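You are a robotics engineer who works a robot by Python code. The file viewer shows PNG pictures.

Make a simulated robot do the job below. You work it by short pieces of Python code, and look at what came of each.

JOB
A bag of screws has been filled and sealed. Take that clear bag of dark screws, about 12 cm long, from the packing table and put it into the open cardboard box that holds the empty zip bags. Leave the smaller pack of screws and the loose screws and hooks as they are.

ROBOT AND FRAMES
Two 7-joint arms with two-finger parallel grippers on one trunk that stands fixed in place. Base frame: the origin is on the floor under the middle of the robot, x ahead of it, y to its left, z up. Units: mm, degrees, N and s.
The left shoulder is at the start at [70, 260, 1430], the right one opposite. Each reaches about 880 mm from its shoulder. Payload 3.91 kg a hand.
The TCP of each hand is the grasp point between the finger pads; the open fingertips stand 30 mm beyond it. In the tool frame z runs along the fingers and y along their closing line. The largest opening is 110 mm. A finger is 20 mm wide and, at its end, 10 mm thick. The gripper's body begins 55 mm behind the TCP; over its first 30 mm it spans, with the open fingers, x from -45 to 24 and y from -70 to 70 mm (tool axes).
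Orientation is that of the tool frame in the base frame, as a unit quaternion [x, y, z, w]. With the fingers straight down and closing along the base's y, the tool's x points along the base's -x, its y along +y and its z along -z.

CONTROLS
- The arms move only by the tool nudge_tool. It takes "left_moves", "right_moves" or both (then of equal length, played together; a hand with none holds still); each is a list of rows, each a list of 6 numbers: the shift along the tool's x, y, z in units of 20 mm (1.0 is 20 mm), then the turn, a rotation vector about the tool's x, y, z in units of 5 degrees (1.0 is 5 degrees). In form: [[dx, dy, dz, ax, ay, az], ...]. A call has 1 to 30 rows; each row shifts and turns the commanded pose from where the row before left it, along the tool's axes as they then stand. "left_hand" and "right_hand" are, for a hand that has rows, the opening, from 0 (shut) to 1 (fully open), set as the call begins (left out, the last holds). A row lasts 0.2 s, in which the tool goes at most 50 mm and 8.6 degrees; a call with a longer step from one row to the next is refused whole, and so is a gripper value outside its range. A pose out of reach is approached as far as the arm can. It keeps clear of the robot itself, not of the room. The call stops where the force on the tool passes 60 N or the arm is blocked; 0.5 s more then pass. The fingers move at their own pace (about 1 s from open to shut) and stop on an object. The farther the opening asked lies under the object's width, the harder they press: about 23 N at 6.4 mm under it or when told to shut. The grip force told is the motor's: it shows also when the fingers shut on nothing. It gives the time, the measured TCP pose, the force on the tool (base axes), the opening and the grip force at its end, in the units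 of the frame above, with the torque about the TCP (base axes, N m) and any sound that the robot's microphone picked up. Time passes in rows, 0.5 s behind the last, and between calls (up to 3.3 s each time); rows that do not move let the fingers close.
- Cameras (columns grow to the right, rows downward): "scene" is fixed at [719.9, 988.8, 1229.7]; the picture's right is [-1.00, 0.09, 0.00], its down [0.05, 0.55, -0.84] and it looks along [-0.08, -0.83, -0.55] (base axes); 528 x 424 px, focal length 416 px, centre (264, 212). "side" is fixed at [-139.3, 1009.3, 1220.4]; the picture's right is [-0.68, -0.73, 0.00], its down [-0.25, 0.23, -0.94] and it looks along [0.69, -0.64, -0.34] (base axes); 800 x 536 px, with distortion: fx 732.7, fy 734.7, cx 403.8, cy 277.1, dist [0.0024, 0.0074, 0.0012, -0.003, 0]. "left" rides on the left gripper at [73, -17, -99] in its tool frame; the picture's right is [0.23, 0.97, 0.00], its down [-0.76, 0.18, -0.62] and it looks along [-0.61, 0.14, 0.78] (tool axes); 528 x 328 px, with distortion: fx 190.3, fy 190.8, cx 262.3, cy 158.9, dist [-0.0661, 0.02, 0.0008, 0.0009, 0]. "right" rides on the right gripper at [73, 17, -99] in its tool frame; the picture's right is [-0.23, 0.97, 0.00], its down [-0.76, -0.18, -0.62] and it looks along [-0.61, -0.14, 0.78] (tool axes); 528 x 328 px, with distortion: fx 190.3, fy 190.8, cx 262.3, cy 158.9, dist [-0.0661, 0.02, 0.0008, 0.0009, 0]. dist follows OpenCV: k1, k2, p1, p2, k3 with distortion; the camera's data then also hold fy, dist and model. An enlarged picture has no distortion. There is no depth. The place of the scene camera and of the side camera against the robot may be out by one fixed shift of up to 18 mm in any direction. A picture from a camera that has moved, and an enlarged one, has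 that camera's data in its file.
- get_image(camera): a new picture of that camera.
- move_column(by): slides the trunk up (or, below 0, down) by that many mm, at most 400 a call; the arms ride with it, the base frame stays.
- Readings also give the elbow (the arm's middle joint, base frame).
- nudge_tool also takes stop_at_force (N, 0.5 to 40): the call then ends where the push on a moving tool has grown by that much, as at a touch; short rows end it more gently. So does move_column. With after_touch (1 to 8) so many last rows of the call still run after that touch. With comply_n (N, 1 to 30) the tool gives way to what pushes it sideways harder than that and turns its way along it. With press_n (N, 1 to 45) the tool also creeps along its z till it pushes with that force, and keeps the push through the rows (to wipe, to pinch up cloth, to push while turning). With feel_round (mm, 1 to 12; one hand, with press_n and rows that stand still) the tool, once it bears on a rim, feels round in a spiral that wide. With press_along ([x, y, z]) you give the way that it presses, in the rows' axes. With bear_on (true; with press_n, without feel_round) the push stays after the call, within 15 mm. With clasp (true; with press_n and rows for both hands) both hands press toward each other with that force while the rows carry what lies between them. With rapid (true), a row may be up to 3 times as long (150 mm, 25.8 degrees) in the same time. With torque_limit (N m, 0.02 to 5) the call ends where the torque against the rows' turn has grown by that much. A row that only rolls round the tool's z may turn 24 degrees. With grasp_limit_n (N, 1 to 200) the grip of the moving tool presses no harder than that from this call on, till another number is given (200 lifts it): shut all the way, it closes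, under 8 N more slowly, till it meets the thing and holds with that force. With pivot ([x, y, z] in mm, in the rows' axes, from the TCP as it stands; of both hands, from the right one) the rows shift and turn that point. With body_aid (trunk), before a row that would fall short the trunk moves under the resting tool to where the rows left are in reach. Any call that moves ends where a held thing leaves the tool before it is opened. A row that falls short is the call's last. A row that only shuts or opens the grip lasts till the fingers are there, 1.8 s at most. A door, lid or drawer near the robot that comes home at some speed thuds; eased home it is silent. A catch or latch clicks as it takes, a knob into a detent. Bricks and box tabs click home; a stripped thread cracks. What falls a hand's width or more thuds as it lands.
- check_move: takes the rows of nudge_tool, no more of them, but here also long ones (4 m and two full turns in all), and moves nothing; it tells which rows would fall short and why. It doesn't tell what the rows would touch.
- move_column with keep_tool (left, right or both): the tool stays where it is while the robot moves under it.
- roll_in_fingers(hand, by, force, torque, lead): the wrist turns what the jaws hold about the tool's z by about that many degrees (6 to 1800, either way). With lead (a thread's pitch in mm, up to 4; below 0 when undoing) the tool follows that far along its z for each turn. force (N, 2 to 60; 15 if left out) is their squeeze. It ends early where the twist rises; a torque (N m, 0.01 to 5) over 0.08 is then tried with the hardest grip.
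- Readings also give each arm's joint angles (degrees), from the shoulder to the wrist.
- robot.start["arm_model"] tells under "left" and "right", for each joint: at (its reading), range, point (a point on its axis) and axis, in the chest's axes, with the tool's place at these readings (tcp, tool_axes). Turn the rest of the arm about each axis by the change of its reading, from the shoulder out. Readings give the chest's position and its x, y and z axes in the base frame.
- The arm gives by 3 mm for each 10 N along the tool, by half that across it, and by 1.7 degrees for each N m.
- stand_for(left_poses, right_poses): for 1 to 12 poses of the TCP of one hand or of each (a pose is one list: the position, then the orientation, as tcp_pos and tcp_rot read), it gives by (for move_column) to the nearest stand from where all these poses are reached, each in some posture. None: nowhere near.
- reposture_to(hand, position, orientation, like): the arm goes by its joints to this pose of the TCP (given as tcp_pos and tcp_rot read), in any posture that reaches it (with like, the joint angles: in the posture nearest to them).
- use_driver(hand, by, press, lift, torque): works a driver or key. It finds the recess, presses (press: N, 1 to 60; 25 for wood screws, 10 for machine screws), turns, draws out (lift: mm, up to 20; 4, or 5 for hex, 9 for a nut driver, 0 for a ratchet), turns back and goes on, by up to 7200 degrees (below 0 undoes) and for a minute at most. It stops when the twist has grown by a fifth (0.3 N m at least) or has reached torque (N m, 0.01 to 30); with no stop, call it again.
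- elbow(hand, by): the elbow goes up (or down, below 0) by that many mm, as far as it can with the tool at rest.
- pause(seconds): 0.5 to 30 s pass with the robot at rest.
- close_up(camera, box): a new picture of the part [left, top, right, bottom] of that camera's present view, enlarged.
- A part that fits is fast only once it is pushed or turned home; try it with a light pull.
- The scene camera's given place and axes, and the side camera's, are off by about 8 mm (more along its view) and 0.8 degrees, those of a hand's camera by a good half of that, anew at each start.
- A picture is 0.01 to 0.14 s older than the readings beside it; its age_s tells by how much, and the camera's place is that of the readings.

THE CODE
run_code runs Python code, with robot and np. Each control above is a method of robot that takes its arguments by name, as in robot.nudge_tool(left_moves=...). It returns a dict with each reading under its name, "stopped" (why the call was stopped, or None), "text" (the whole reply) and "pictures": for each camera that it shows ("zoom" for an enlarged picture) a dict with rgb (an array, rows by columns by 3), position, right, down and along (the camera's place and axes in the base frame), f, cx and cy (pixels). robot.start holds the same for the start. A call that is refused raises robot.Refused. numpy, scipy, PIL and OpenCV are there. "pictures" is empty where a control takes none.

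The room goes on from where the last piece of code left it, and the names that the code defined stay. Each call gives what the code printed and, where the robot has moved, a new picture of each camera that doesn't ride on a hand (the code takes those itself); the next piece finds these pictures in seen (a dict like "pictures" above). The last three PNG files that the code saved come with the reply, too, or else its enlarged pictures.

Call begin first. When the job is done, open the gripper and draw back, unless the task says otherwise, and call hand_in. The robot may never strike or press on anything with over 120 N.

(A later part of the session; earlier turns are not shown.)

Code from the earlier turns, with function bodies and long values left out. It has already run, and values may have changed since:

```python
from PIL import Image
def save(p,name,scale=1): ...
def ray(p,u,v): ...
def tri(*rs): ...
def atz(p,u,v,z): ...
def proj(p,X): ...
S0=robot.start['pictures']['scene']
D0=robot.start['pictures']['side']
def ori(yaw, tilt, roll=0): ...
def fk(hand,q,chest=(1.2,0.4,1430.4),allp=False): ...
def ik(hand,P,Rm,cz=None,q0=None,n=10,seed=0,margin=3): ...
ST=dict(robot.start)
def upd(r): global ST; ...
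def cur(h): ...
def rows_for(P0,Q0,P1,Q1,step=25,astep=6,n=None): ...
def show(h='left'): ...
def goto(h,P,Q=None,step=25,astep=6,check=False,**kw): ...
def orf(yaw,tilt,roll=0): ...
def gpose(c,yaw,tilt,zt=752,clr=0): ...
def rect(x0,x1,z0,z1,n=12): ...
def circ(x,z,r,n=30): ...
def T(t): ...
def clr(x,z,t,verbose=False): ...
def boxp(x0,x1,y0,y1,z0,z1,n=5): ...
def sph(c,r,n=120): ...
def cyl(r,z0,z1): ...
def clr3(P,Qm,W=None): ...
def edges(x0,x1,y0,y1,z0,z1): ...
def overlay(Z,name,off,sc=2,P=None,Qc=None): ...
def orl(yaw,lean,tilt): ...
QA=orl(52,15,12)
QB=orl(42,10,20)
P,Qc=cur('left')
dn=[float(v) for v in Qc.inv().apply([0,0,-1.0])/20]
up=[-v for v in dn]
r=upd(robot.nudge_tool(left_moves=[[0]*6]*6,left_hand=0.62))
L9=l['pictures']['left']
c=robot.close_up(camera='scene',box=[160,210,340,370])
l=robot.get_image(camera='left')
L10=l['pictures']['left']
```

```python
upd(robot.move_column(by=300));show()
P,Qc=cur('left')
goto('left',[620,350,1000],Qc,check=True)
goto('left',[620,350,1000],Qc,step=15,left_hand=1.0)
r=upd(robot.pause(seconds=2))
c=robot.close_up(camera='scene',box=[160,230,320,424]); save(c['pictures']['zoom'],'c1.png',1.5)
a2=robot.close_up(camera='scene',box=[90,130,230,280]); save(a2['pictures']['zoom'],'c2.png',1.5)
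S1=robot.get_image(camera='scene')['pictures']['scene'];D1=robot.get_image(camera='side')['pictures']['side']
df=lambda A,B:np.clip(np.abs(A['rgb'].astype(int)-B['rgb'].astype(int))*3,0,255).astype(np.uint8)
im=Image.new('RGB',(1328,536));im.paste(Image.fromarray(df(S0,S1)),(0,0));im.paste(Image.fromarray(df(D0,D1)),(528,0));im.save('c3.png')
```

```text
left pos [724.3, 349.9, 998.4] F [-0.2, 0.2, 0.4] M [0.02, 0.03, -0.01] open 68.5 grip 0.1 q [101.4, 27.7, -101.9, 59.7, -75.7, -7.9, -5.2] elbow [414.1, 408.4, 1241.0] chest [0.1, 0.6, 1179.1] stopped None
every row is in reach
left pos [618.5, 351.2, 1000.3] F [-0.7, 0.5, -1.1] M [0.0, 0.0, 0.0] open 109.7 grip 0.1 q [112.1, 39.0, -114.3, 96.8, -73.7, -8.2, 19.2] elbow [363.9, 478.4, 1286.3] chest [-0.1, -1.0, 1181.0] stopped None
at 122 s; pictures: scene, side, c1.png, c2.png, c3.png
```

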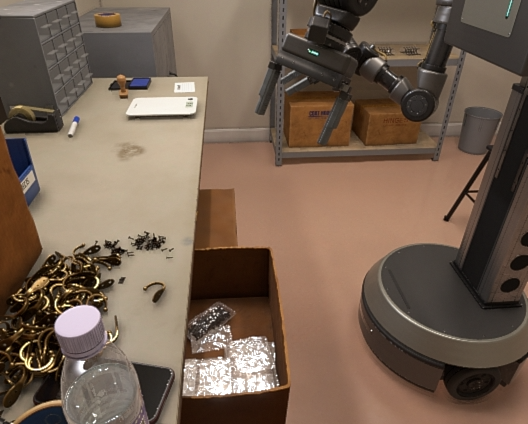

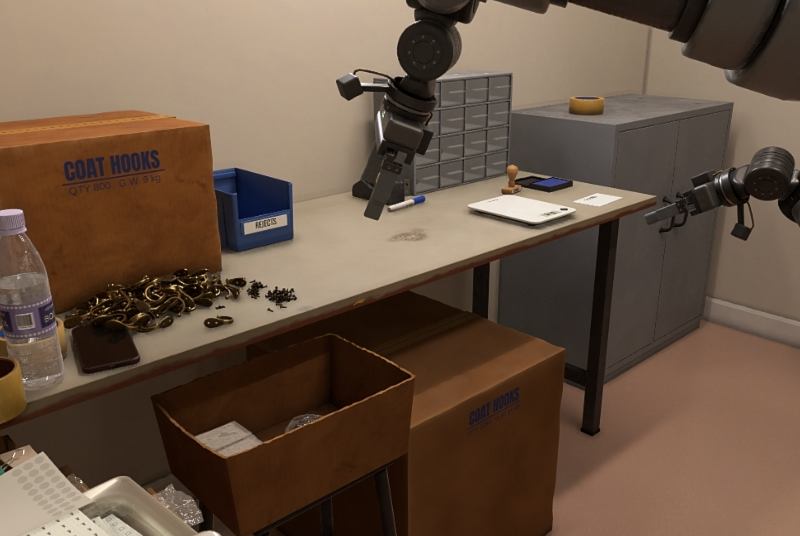

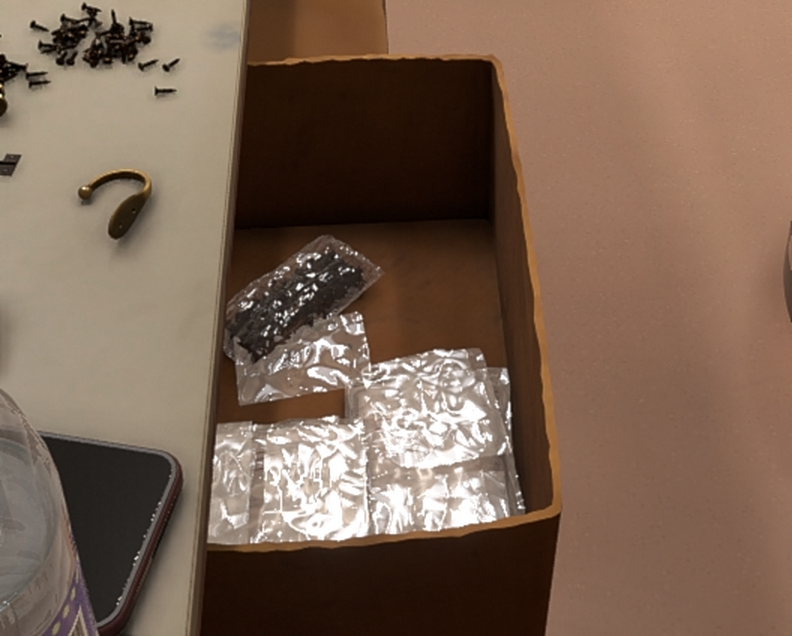

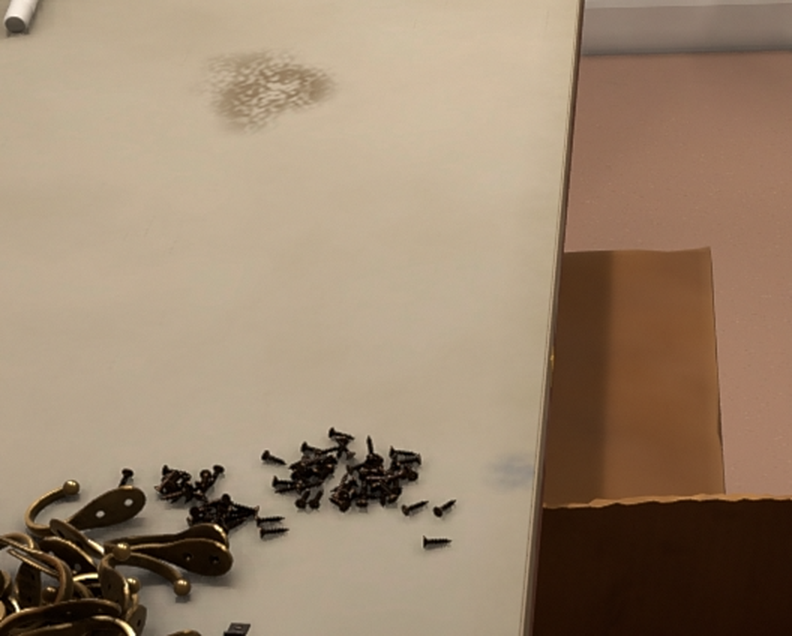

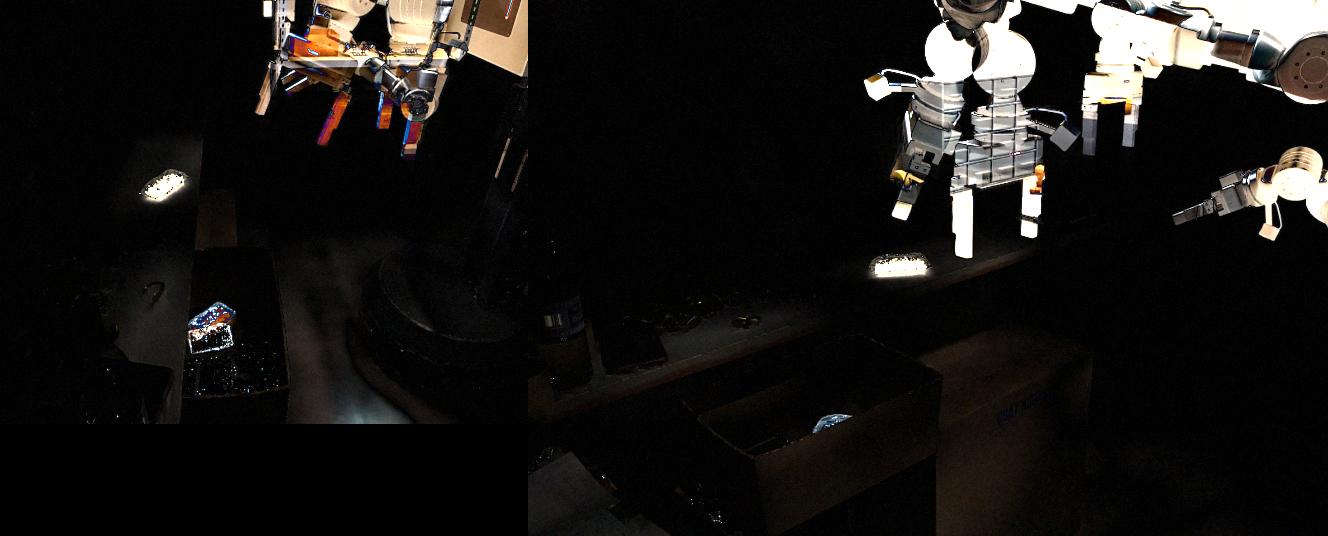

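Request:
hand_in()

```text
Handed in.
```

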